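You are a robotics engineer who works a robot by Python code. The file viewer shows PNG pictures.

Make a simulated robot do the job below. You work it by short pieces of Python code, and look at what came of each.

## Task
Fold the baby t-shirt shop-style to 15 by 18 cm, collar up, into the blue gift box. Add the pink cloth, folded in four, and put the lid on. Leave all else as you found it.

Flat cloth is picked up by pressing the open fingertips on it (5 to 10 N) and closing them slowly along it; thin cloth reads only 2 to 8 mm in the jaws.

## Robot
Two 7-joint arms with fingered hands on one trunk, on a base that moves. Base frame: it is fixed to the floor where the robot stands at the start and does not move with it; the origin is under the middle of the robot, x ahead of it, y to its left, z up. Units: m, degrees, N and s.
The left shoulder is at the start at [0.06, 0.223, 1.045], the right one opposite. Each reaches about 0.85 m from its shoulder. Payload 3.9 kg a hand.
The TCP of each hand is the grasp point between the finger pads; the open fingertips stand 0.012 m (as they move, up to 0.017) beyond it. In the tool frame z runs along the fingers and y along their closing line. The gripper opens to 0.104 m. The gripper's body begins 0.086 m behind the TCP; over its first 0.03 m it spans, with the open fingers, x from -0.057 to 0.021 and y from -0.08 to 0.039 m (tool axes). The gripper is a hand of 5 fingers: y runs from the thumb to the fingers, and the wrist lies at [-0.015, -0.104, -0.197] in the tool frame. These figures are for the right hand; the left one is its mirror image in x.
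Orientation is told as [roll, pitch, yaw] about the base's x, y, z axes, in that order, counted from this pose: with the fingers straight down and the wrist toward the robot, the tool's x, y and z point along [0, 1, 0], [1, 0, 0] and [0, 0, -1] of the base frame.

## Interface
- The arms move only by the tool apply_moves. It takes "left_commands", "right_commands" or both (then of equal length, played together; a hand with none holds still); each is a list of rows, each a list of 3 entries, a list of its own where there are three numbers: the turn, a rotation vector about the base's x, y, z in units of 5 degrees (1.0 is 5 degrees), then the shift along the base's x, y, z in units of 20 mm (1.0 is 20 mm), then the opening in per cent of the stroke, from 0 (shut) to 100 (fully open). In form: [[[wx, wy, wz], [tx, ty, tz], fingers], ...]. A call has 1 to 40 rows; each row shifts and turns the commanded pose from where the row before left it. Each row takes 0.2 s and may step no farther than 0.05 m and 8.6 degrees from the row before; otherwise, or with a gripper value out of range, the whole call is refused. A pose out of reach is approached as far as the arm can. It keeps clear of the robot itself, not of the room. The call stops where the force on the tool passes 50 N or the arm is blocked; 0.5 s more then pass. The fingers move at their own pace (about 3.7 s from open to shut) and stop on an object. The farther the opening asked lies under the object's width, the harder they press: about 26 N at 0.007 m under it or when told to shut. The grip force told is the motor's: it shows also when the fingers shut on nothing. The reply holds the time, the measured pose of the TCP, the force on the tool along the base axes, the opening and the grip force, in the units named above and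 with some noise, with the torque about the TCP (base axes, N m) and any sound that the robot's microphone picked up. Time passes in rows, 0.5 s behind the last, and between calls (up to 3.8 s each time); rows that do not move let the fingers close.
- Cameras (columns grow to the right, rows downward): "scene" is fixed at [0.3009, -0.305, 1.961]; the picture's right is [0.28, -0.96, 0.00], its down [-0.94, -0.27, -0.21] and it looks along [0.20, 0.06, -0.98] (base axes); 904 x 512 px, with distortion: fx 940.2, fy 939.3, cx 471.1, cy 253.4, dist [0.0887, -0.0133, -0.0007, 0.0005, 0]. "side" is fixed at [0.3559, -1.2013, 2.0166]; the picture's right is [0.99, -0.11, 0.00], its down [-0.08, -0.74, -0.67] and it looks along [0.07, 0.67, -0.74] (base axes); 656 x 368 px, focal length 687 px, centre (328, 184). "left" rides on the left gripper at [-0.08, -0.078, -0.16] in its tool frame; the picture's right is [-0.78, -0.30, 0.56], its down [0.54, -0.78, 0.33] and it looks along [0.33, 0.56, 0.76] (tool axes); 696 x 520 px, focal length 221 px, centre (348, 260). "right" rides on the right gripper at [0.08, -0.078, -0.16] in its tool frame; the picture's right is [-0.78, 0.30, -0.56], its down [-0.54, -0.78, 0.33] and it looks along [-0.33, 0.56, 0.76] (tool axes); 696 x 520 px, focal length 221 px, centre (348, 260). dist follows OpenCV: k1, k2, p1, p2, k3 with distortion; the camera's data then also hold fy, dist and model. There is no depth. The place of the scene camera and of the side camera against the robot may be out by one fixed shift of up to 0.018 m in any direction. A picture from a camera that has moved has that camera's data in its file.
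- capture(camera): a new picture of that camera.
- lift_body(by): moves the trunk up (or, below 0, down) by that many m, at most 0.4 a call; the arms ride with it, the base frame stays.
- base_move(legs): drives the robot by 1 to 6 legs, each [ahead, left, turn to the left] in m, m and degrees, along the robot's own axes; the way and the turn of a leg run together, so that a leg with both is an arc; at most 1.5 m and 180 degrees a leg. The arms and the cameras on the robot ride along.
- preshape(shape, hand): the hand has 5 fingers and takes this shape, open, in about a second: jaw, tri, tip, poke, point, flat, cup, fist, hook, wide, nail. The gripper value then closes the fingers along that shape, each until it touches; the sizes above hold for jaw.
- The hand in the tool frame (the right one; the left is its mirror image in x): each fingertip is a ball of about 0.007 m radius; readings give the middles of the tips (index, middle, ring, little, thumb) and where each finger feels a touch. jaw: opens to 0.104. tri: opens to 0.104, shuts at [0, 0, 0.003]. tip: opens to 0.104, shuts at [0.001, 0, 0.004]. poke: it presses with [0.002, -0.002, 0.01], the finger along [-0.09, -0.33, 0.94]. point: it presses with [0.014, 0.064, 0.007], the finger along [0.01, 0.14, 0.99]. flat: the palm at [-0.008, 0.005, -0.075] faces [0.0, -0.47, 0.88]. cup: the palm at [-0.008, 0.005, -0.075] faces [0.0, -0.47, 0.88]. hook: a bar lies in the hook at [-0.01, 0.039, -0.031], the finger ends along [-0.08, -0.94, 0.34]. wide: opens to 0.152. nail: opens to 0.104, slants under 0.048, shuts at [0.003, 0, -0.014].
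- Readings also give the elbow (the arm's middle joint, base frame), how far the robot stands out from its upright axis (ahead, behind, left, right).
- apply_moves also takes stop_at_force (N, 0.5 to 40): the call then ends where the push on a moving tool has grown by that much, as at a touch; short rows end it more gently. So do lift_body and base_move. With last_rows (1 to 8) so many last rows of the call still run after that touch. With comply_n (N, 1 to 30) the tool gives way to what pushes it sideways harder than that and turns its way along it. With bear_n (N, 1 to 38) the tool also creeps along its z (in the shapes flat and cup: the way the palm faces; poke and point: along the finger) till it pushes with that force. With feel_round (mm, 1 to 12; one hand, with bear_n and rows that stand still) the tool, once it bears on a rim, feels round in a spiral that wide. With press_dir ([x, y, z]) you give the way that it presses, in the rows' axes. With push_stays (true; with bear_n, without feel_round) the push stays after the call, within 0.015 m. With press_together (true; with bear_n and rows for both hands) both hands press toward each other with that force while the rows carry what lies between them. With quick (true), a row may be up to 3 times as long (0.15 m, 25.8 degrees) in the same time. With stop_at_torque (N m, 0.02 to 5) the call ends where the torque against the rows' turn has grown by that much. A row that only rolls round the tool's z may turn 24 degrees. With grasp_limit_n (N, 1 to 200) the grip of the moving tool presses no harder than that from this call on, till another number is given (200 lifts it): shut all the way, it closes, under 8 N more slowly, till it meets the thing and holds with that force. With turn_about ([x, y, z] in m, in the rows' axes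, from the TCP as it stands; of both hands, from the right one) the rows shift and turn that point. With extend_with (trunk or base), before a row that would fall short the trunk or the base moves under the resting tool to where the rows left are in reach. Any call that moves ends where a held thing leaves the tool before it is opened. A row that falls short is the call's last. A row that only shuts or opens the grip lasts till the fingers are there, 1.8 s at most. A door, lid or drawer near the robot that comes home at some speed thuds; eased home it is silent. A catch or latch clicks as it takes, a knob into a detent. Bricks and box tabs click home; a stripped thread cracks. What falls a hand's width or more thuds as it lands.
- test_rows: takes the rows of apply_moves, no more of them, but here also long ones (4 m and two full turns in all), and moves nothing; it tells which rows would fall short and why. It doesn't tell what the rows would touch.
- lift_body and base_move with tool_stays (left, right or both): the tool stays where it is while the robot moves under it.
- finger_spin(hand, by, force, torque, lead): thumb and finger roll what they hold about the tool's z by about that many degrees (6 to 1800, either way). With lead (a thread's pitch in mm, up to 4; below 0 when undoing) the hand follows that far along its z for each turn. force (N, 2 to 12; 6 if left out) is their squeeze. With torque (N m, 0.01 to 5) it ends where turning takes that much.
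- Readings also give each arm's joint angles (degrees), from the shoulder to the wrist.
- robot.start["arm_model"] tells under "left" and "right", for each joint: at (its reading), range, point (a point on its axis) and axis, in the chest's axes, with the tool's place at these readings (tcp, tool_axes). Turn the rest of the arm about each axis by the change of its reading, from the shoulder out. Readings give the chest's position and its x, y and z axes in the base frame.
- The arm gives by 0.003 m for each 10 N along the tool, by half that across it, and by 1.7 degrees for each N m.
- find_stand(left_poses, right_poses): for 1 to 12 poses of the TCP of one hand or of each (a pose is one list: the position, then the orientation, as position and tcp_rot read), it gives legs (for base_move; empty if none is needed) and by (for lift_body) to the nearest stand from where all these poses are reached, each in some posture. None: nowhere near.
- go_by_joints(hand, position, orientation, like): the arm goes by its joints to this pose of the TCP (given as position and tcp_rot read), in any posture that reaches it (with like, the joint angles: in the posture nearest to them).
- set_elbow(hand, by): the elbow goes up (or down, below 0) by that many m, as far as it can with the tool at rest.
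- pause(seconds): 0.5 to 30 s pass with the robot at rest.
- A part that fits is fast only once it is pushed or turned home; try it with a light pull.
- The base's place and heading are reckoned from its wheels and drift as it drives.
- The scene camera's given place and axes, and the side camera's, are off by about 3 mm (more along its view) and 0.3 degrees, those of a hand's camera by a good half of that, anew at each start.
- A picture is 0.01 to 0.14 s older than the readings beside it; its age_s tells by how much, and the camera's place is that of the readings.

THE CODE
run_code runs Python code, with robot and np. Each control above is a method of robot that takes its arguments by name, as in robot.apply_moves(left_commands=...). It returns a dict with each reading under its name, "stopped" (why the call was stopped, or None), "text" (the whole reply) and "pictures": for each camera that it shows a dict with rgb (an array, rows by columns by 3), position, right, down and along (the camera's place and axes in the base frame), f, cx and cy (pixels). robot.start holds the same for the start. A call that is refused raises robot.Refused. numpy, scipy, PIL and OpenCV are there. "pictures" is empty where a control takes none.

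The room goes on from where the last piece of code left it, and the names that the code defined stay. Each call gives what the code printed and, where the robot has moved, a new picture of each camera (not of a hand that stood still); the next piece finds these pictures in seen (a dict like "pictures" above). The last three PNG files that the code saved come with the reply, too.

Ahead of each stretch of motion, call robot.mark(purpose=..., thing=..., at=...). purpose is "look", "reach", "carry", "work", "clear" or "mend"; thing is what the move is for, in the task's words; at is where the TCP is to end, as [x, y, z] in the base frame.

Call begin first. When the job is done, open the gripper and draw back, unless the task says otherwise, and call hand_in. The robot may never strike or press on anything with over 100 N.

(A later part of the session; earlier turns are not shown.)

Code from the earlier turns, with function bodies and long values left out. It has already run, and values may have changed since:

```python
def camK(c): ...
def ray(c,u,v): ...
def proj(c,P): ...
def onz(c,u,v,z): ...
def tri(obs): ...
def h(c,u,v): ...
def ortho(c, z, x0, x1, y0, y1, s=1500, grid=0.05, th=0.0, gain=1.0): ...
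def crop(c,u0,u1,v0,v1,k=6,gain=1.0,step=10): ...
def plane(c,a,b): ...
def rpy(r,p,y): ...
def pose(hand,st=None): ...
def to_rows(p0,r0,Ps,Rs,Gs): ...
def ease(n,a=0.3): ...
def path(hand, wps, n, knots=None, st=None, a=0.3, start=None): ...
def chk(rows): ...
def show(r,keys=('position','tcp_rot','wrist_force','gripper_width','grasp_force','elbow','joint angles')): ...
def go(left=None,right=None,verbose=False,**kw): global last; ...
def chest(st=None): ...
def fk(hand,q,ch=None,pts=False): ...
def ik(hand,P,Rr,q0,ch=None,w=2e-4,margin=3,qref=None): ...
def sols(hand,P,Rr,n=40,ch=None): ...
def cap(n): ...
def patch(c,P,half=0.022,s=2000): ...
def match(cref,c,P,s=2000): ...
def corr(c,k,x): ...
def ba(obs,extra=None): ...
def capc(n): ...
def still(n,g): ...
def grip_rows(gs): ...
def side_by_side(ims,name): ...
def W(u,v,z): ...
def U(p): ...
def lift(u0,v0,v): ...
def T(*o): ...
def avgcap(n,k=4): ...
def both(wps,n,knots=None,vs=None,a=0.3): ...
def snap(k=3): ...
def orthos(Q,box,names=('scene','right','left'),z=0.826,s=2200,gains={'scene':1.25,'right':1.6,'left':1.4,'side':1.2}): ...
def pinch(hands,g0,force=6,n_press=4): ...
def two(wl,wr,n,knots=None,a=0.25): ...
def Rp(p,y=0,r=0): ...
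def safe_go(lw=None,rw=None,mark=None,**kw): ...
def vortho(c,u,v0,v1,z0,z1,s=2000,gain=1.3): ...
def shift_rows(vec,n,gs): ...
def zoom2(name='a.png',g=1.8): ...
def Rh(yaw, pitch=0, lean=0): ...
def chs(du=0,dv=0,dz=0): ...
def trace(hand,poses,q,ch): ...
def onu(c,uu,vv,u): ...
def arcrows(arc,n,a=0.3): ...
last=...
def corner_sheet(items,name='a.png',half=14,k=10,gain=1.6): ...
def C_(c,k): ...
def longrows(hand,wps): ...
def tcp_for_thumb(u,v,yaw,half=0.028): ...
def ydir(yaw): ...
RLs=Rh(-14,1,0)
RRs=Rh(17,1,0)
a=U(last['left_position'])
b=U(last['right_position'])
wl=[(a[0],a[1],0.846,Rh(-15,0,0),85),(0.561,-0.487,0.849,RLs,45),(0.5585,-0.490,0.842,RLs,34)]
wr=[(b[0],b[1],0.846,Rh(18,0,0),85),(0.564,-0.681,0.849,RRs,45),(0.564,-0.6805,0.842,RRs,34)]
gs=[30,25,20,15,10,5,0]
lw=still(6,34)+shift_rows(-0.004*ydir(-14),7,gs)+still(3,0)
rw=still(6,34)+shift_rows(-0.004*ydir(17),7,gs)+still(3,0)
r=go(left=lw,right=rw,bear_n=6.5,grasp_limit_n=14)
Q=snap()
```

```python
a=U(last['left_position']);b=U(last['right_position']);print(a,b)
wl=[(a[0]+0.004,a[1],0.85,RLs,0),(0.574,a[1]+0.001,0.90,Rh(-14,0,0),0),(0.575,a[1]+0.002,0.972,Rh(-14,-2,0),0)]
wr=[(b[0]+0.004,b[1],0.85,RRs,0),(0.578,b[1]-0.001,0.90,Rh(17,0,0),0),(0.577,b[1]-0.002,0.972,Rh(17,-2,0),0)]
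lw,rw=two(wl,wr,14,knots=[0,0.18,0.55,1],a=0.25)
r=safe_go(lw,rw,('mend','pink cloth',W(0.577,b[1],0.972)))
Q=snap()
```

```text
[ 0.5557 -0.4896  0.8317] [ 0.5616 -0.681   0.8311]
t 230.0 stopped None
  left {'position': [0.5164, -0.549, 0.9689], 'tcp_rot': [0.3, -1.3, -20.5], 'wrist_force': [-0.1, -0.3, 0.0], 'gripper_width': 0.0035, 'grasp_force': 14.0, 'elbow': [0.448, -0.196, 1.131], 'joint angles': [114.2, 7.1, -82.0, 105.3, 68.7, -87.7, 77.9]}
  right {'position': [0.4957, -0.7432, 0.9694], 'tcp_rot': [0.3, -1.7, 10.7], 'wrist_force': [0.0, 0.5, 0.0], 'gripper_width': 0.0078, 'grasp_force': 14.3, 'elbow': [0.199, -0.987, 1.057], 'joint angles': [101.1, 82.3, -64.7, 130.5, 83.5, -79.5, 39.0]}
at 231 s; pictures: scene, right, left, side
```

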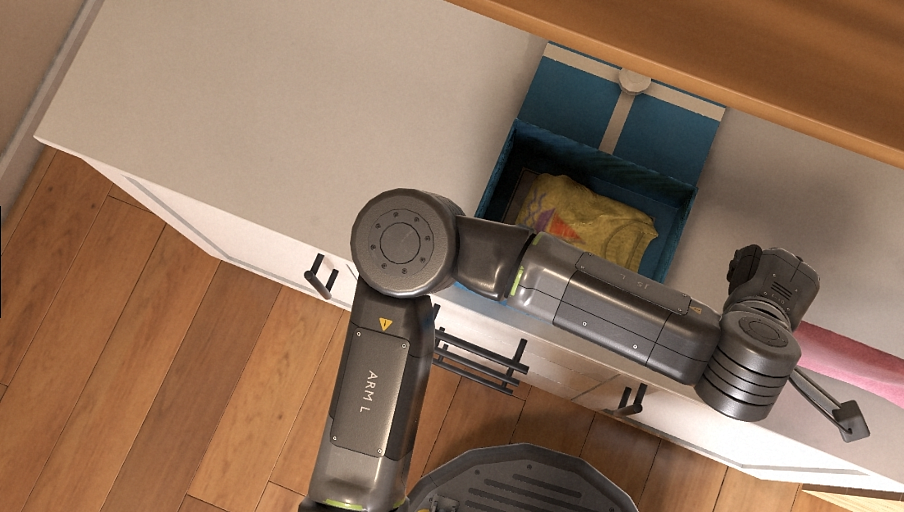

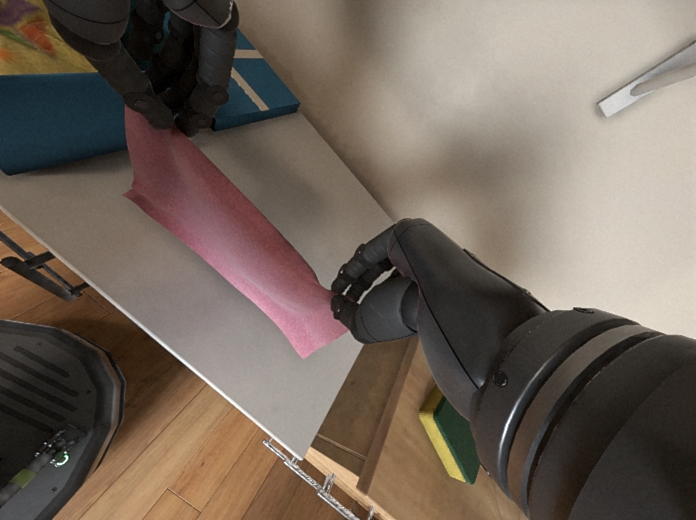

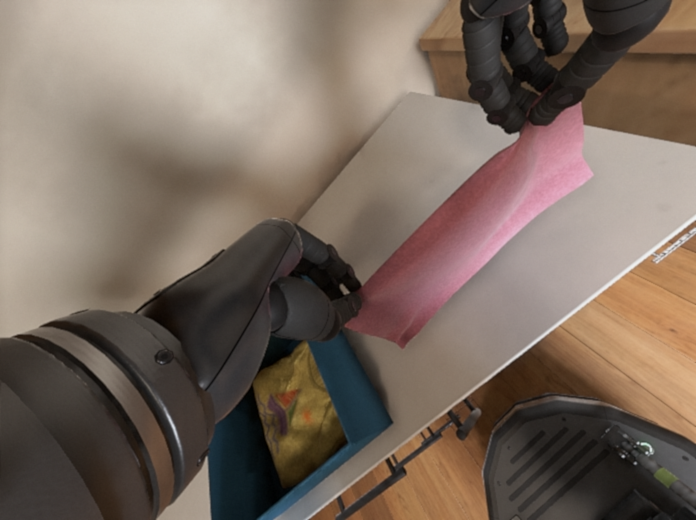

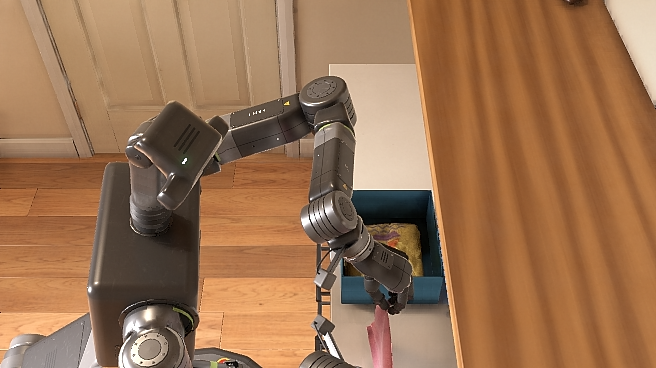

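```python
side_by_side([crop(Q['right'],100,240,90,270,k=5,gain=1.9),crop(Q['right'],220,380,220,400,k=5,gain=1.5)],'a.png')
side_by_side([crop(Q['left'],320,480,200,380,k=5,gain=1.5),crop(Q['left'],460,610,80,260,k=5,gain=1.3)],'b.png')
side_by_side([crop(Q['scene'],784,904,300,440,k=6,gain=1.2),crop(Q['side'],345,425,290,368,k=11,gain=1.3)],'c.png')
print(T(('right',122.5,195),('left',402,348)),T(('right',303,358),('left',593,174)))
```

```text
(array([ 0.545 , -0.469 ,  0.8628]), array([0.0006, 0.0006])) (array([ 0.5474, -0.716 ,  0.8763]), array([0.0001, 0.0001]))
at 231 s; pictures: a.png, b.png, c.png
```

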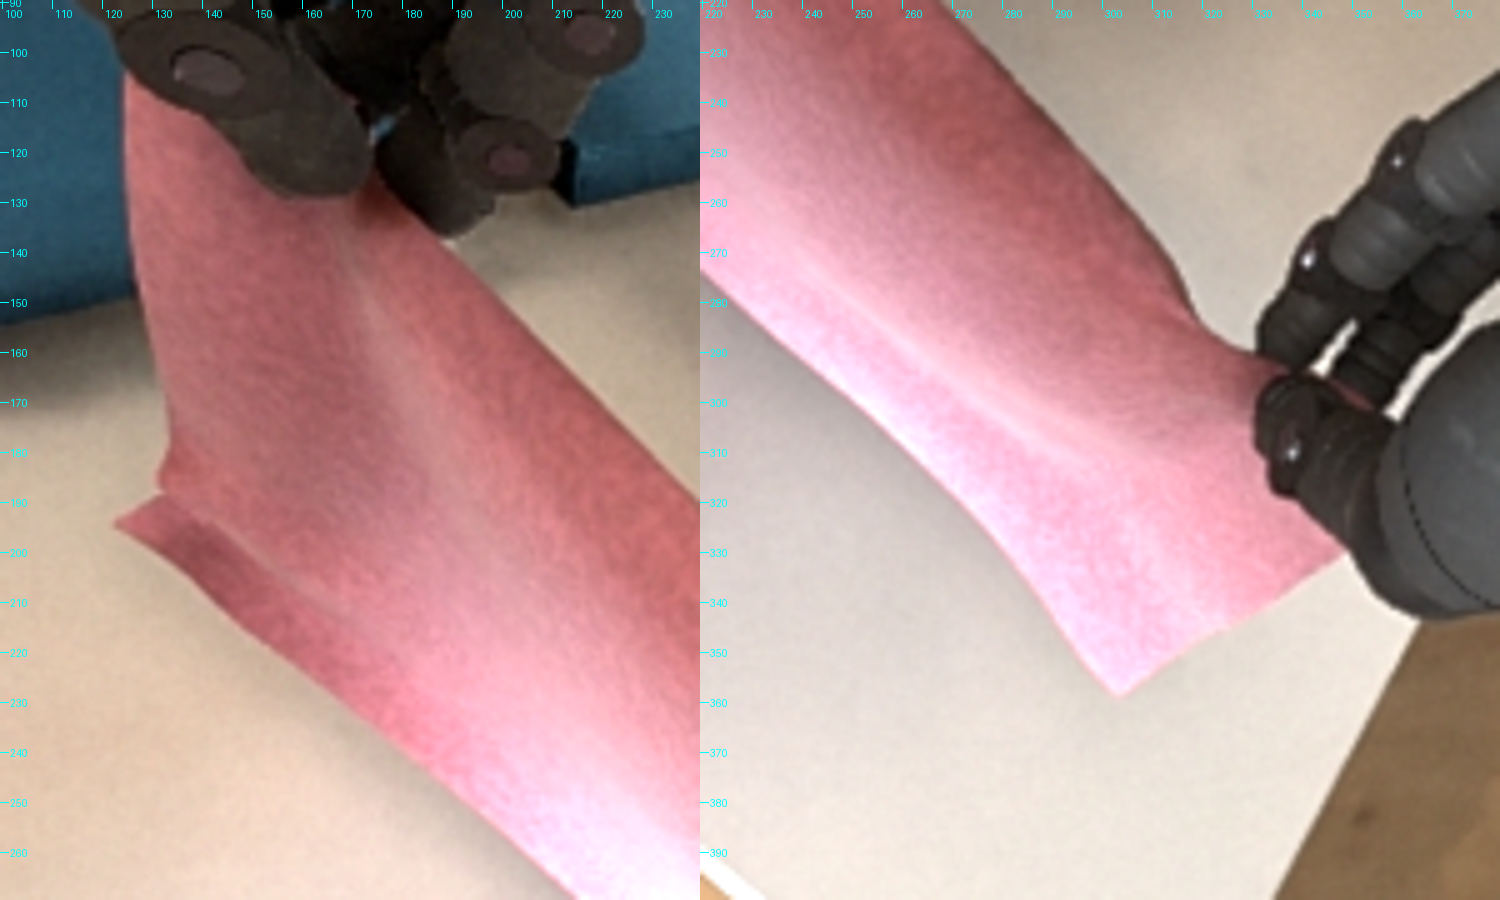

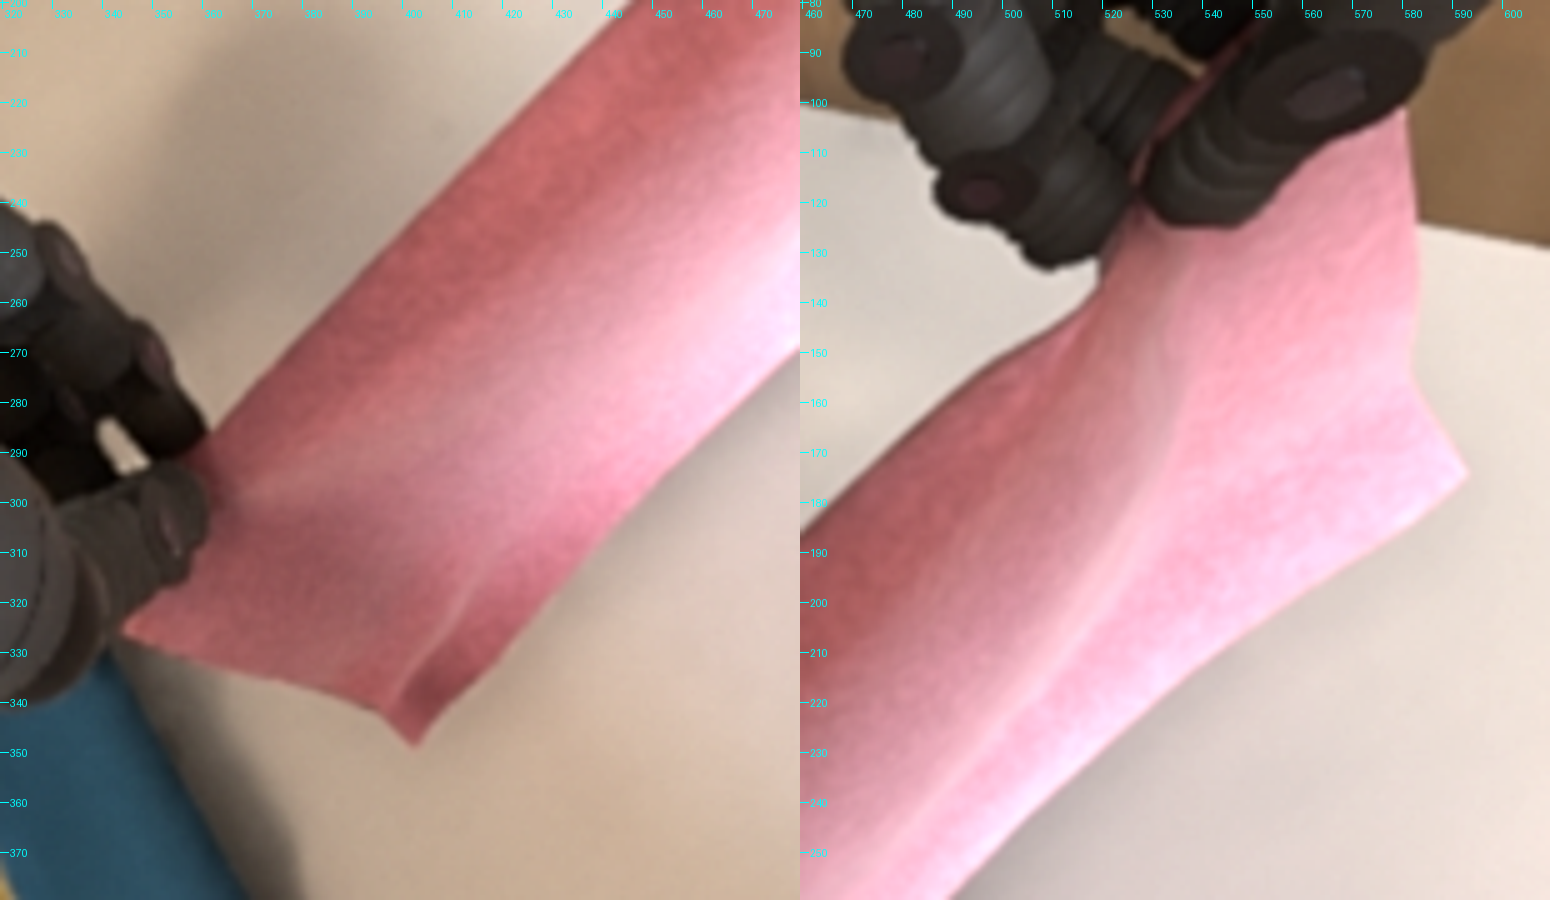

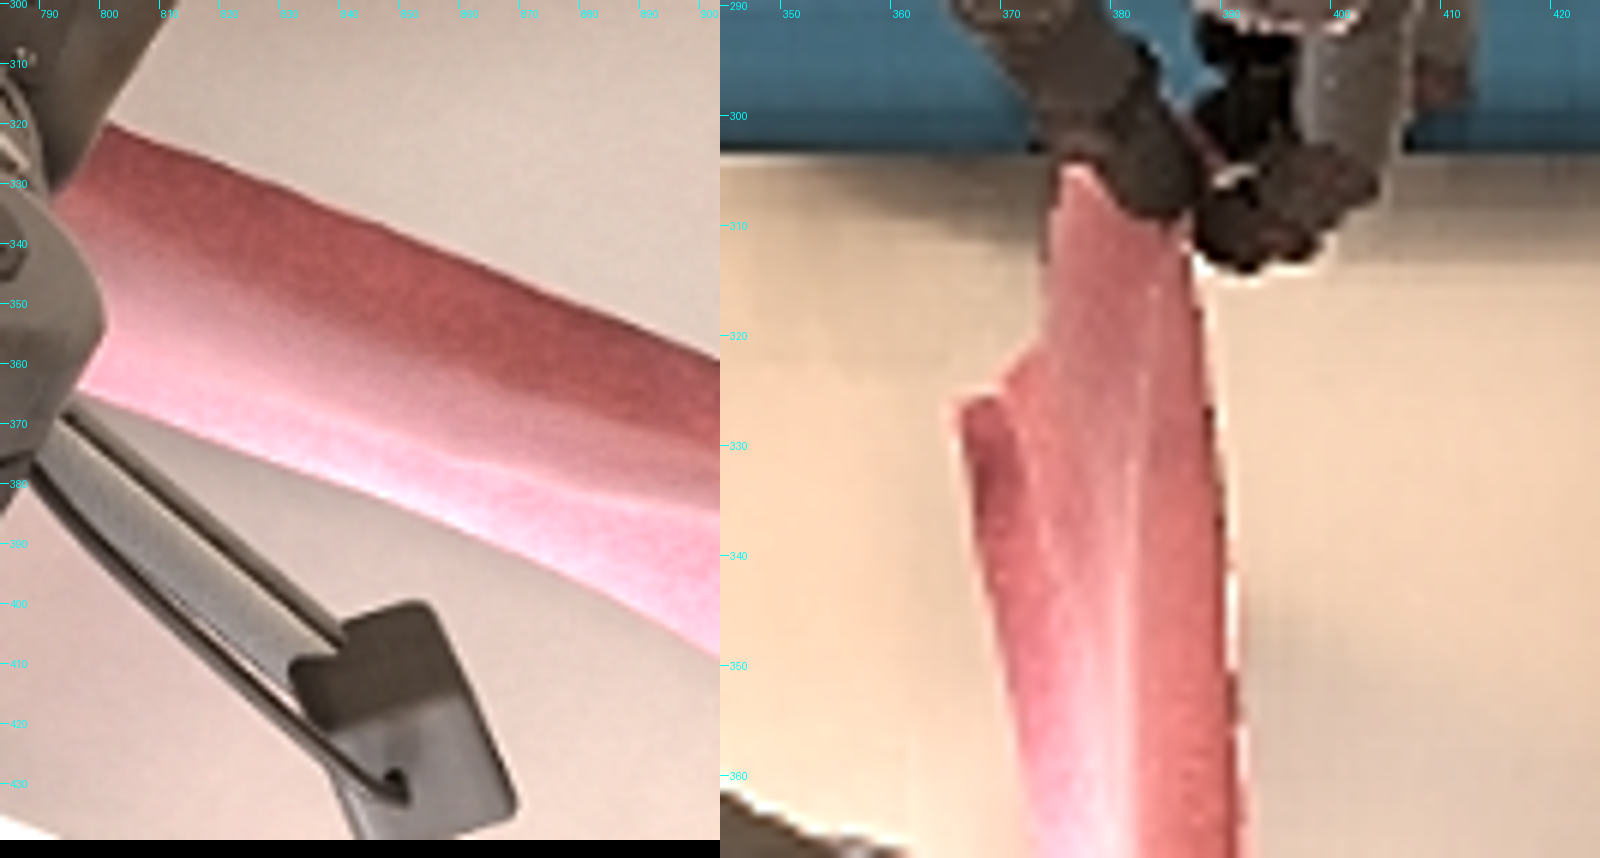

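```python
ql=last['left_joint angles'];qr=last['right_joint angles']
trace('left',[(W(0.705,-0.487,0.845),Rh(-14,22,0)),(W(0.615,-0.47,0.835),Rh(-85,-1,12)),(W(0.615,-0.58,0.93),Rh(-85,0,14)),(W(0.615,-0.665,0.85),Rh(-85,0,15))],ql,chs())
a=U(last['left_position']);b=U(last['right_position']);print(a,b)
wl=[(0.588,-0.4875,0.952,Rh(-14,1,0),0),(0.65,-0.4875,0.897,Rh(-14,12,0),0),(0.705,-0.4875,0.846,Rh(-14,22,0),0)]
wr=[(0.590,-0.683,0.952,Rh(17,1,0),0),(0.652,-0.683,0.897,Rh(16,12,0),0),(0.707,-0.683,0.846,Rh(15,22,0),0)]
lw,rw=two(wl,wr,16,knots=[0,0.14,0.58,1],a=0.25)
r=safe_go(lw,rw,('mend','pink cloth',W(0.707,-0.683,0.846)))
Q=snap()
orthos(Q,(0.50,0.80,-0.78,-0.38),names=('scene','right','left'),z=0.826,s=2600)
```

```text
left [ 0.705 -0.487  0.845] [ 99. -10. -84.  48.  76. -82.  38.] err 0.0001 0.0 margin 13 elbow [ 0.48 -0.24  1.05] wrist [ 0.69 -0.47  1.07]
   left [ 0.615 -0.47   0.835] [ 87.  17. -78.  96.  80. -59. -20.] err 0.0 0.0 margin 40 elbow [ 0.46 -0.09  0.98] wrist [ 0.58 -0.36  1.03]
   left [ 0.615 -0.58   0.93 ] [ 99.  -2. -75.  82.  81. -65. -13.] err 0.0 0.0 margin 21 elbow [ 0.48 -0.19  1.05] wrist [ 0.57 -0.47  1.12]
   left [ 0.615 -0.665  0.85 ] [ 93. -16. -82.  68.  73. -56. -13.] err 0.0 0.0 margin 7 elbow [ 0.48 -0.27  1.01] wrist [ 0.57 -0.56  1.04]
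[ 0.5744 -0.488   0.9689] [ 0.5755 -0.6833  0.9694]
t 234.5 stopped None
  left {'position': [0.6461, -0.5626, 0.8454], 'tcp_rot': [-0.3, 21.7, -20.8], 'wrist_force': [-0.3, -0.9, 0.4], 'gripper_width': 0.0035, 'grasp_force': 14.2, 'elbow': [0.453, -0.289, 1.053], 'joint angles': [100.6, -9.1, -86.2, 50.1, 78.9, -80.9, 38.7]}
  right {'position': [0.627, -0.7572, 0.8457], 'tcp_rot': [-0.2, 22.0, 8.6], 'wrist_force': [-0.2, 1.1, -0.7], 'gripper_width': 0.0076, 'grasp_force': 14.1, 'elbow': [0.342, -0.92, 1.031], 'joint angles': [94.0, 54.7, -77.4, 88.1, 79.8, -84.1, 24.4]}
at 235 s; pictures: scene, right, left, side, o_scene.png, o_right.png, o_left.png
```

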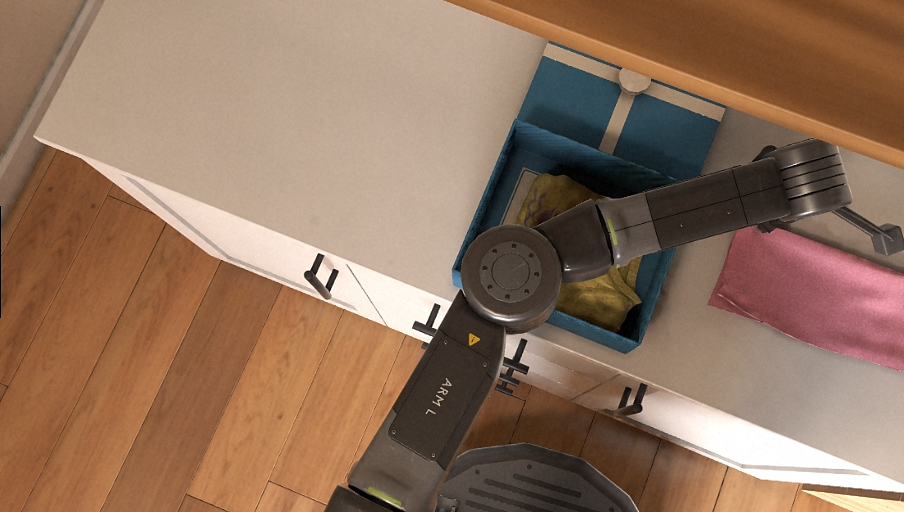

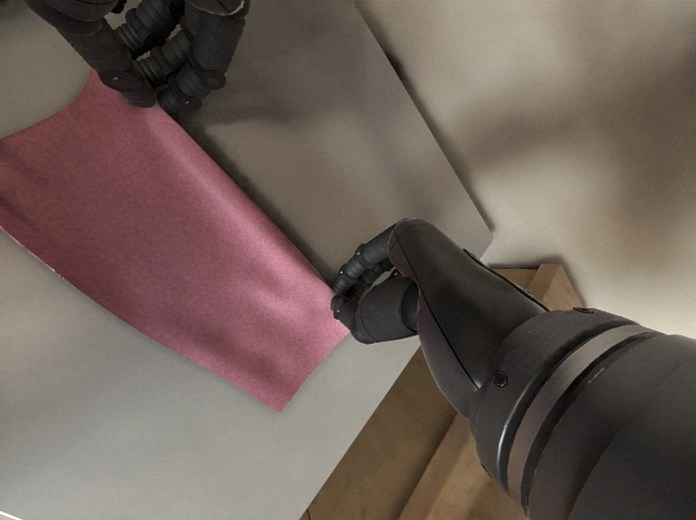

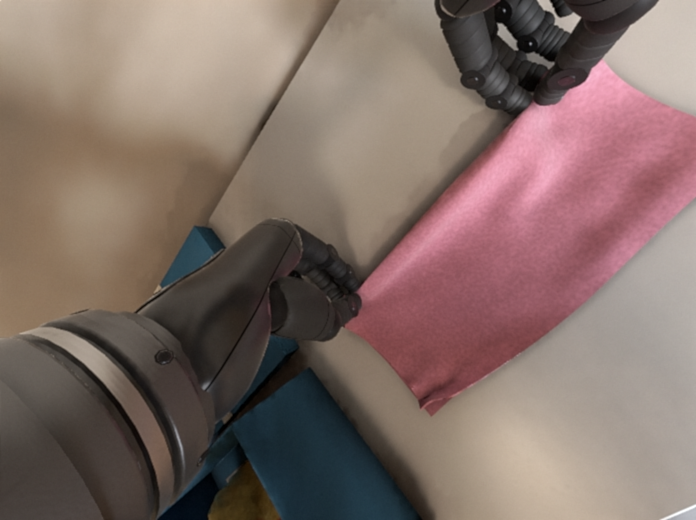

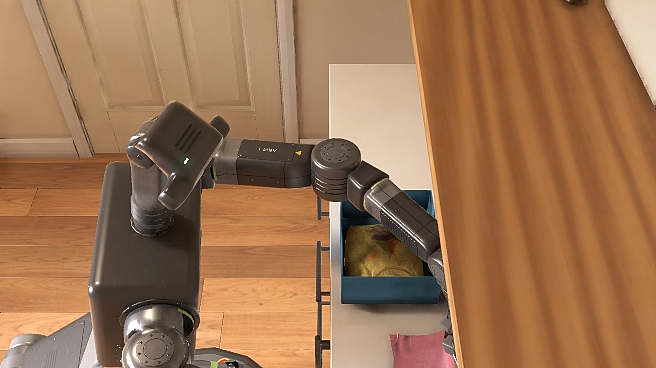

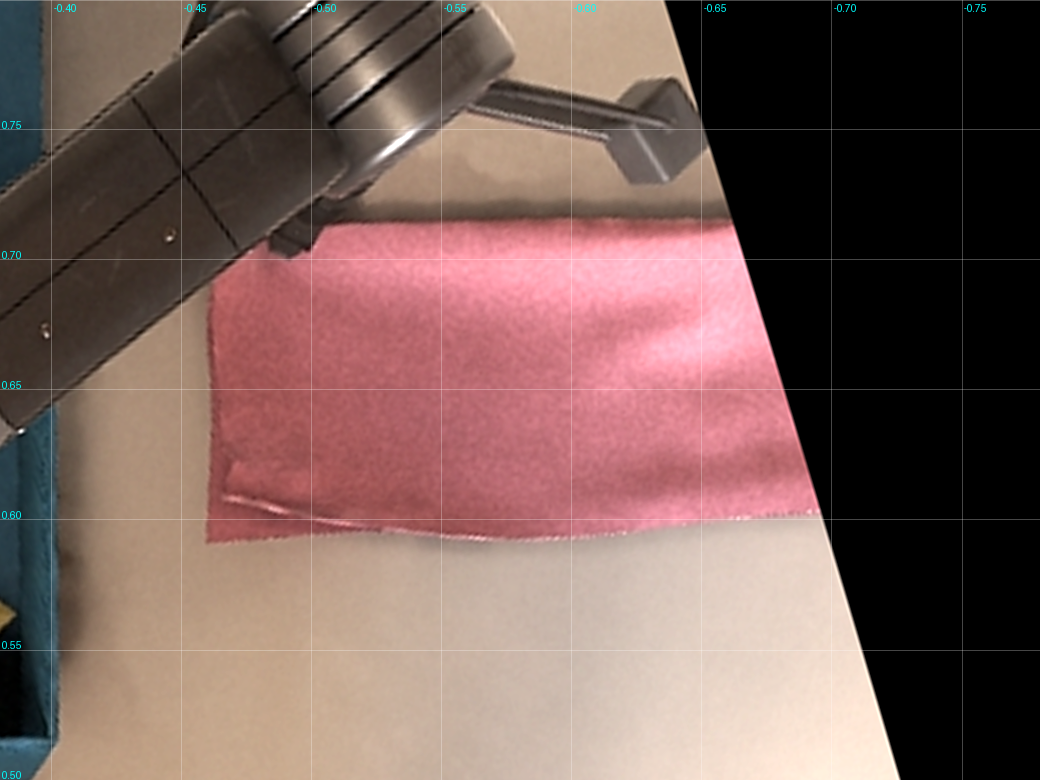

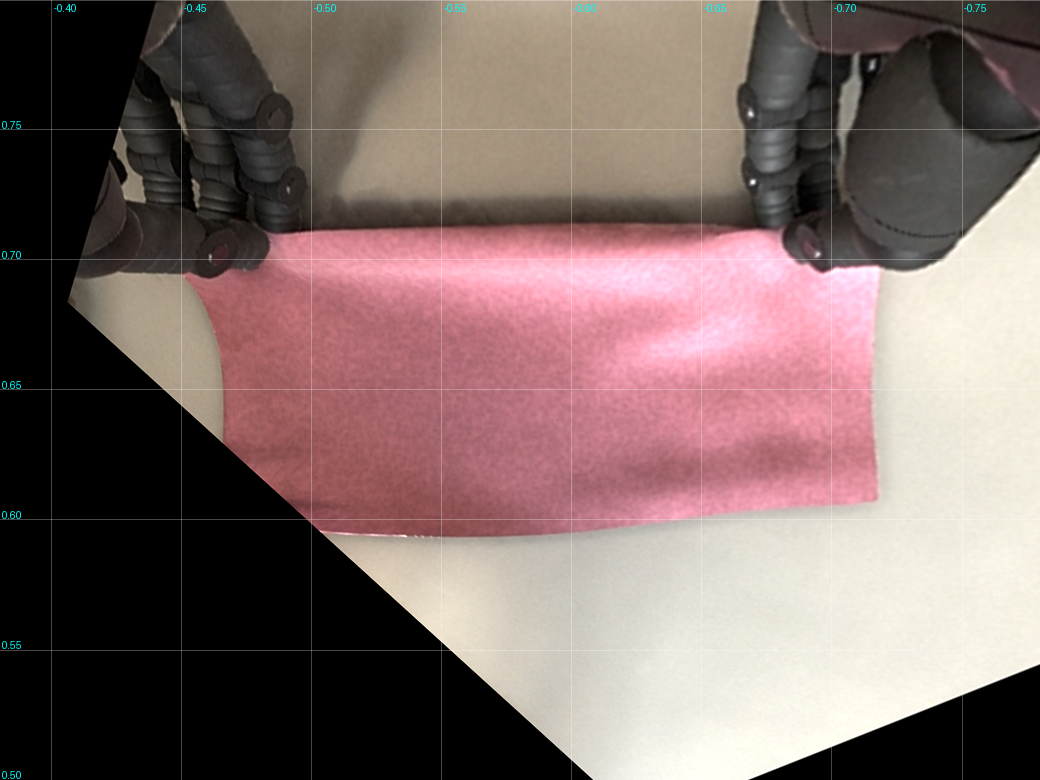

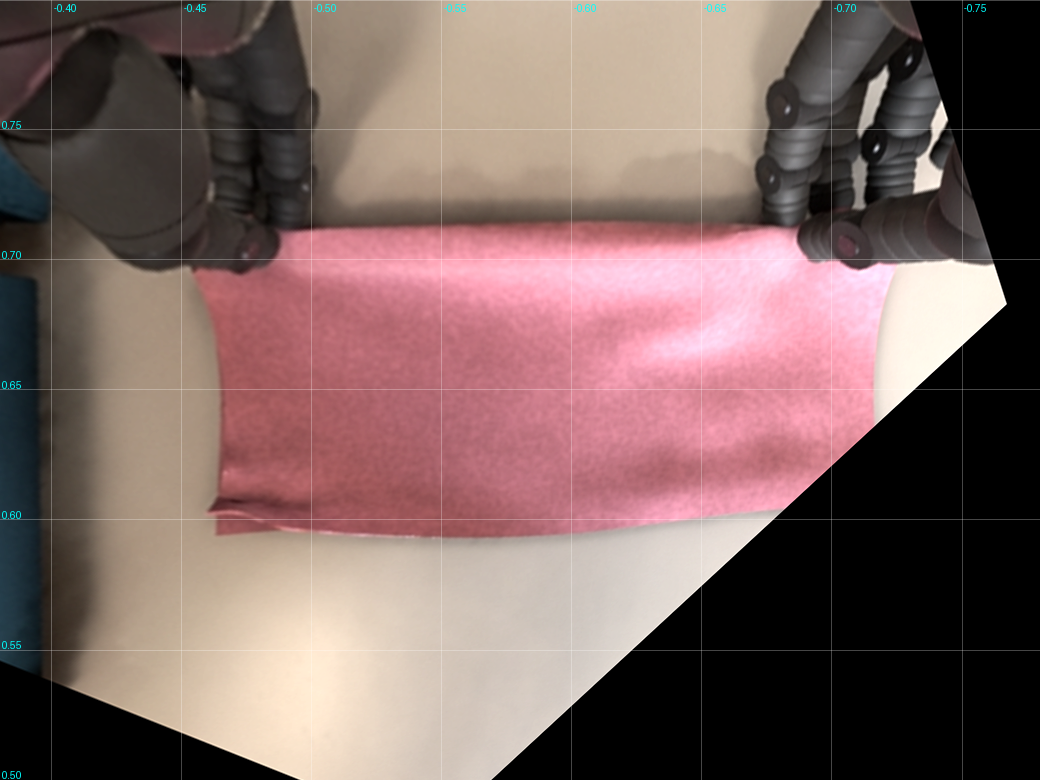

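```python
wl=[(0.711,-0.488,0.846,Rh(-14,21,0),20),(0.716,-0.488,0.858,Rh(-15,18,0),34),(0.70,-0.487,0.895,Rh(-28,10,2),36)]
wr=[(0.713,-0.683,0.846,Rh(15,21,0),22),(0.718,-0.683,0.858,Rh(17,18,0),34),(0.714,-0.675,0.895,Rh(30,10,0),36)]
lw,rw=two(wl,wr,12,knots=[0,0.3,0.58,1],a=0.15)
r=safe_go(lw,rw,('clear','pink cloth',W(0.714,-0.675,0.895)))
Q=snap()
orthos(Q,(0.50,0.80,-0.78,-0.38),names=('scene','right','left'),z=0.826,s=2600)
```

```text
t 242.0 stopped None
  left {'position': [0.6418, -0.5621, 0.8951], 'tcp_rot': [0.8, 8.4, -33.9], 'wrist_force': [0.0, 0.1, -0.1], 'gripper_width': 0.0362, 'grasp_force': 0.1, 'elbow': [0.459, -0.234, 1.075], 'joint angles': [104.7, 0.5, -85.4, 70.0, 75.3, -73.0, 37.0]}
  right {'position': [0.635, -0.7511, 0.8945], 'tcp_rot': [0.0, 10.3, 23.4], 'wrist_force': [0.2, -0.1, -0.4], 'gripper_width': 0.037, 'grasp_force': 0.0, 'elbow': [0.32, -0.937, 1.041], 'joint angles': [96.3, 59.6, -73.6, 93.4, 83.9, -77.0, 10.3]}
at 242 s; pictures: scene, right, left, side, o_scene.png, o_right.png, o_left.png
```

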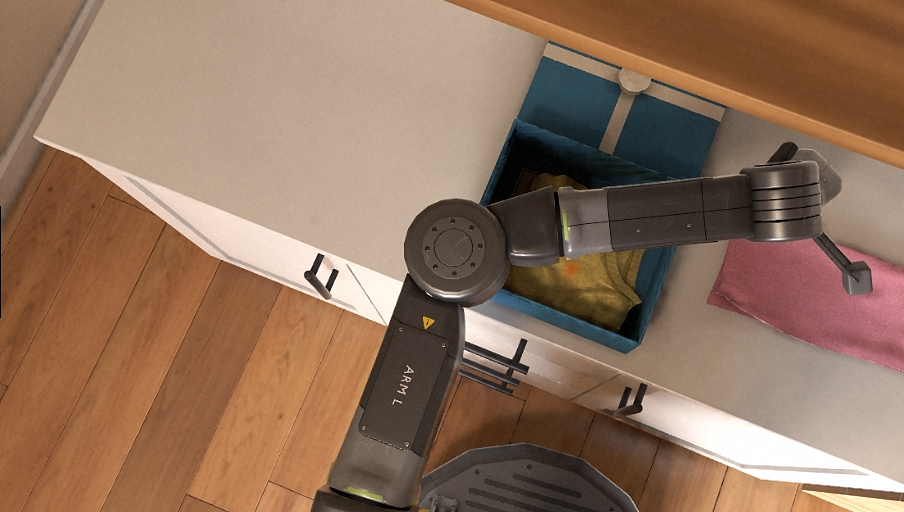

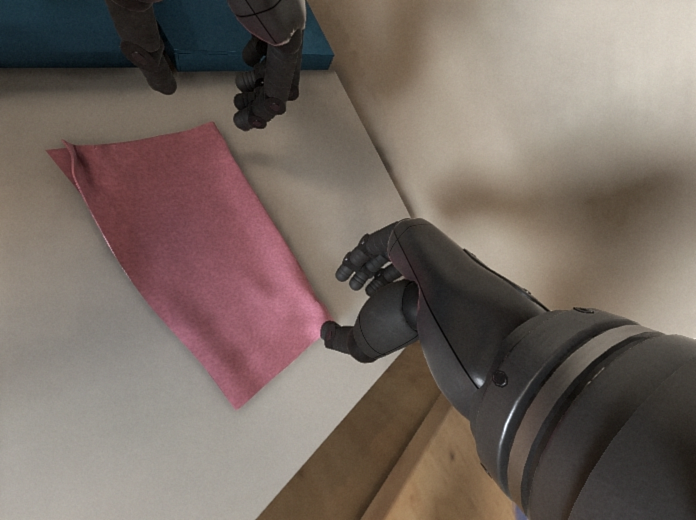

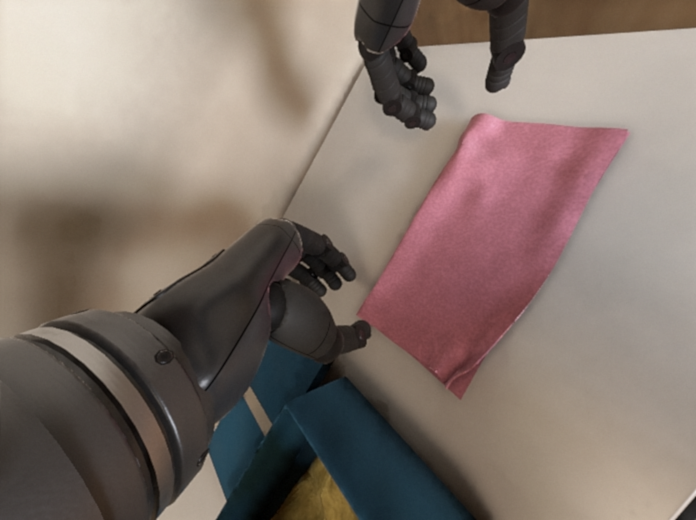

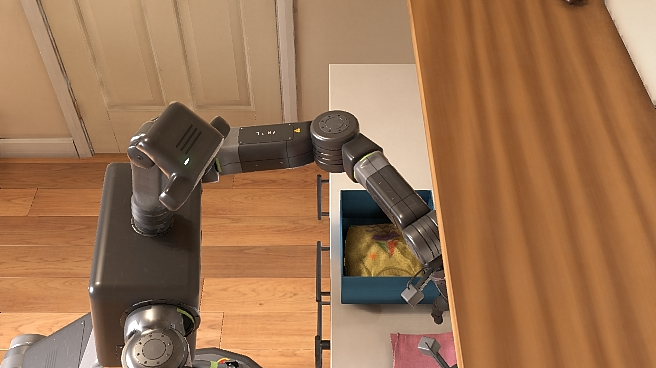

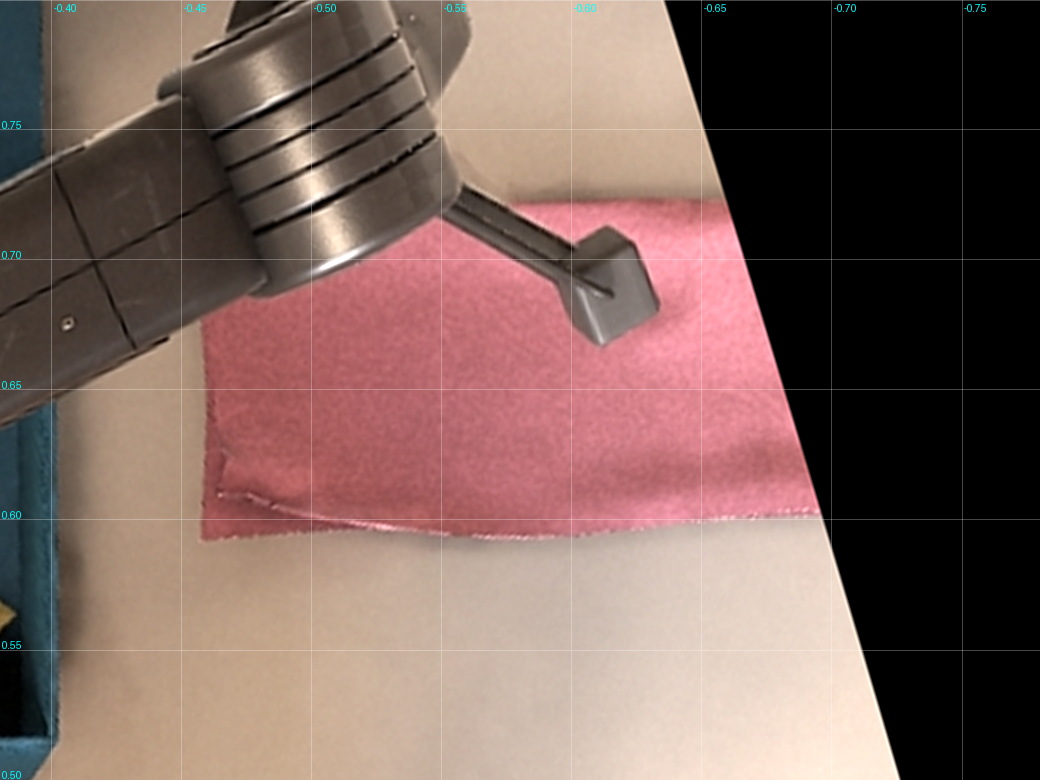

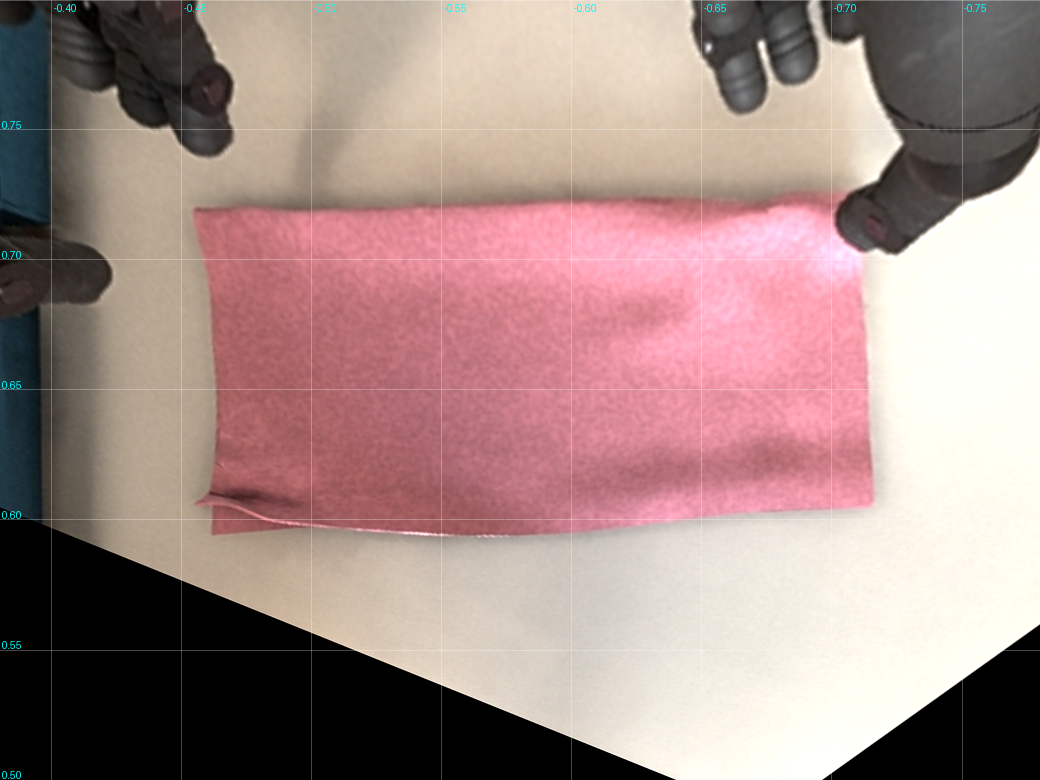

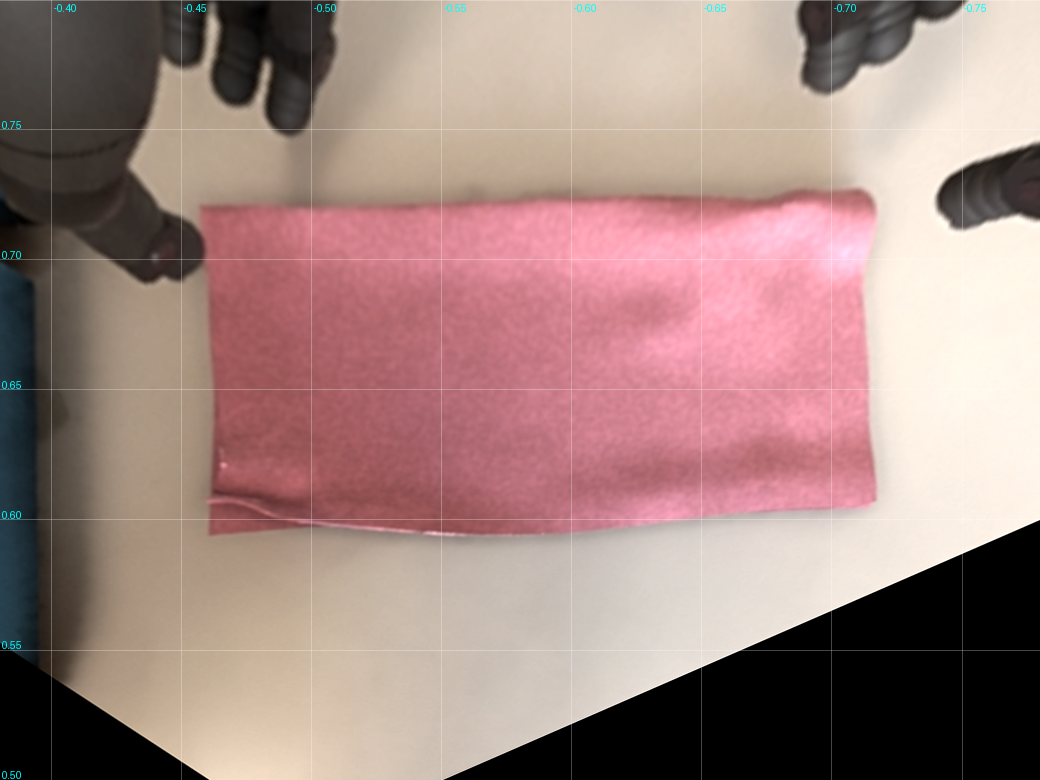

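```python
RL2=Rh(-88,-5,12);RR3=Rh(90,1.5,0)
wl=[(0.635,-0.482,0.893,Rh(-62,1,8),36),(0.617,-0.477,0.868,Rh(-85,-4,12),36),(0.616,-0.476,0.841,RL2,36)]
wr=[(0.716,-0.60,0.895,Rh(62,5,0),36),(0.708,-0.492,0.868,Rh(87,2,0),36),(0.705,-0.476,0.841,RR3,36)]
lw,rw=two(wl,wr,19,knots=[0,0.4,0.78,1],a=0.2);print(chk(lw),chk(rw))
r=safe_go(lw,rw,('reach','pink cloth',W(0.705,-0.476,0.833)))
Q=snap()
orthos(Q,(0.52,0.78,-0.66,-0.36),names=('scene','right','left'),z=0.826,s=3400)
```

```text
(np.float64(0.0129), np.float64(6.46)) (np.float64(0.0233), np.float64(5.47))
t 246.0 stopped None
  left {'position': [0.5586, -0.5414, 0.8412], 'tcp_rot': [12.1, -5.0, -95.4], 'wrist_force': [-0.3, 0.3, 0.0], 'gripper_width': 0.0362, 'grasp_force': 0.1, 'elbow': [0.445, -0.131, 1.004], 'joint angles': [91.6, 18.7, -82.6, 95.4, 87.6, -52.1, -25.1]}
  right {'position': [0.647, -0.5513, 0.8412], 'tcp_rot': [0.0, 1.4, 83.8], 'wrist_force': [0.6, -0.2, 0.1], 'gripper_width': 0.037, 'grasp_force': 0.0, 'elbow': [0.412, -0.835, 0.997], 'joint angles': [88.3, 34.9, -71.4, 78.7, 102.1, -73.0, -43.7]}
at 246 s; pictures: scene, right, left, side, o_scene.png, o_right.png, o_left.png
```

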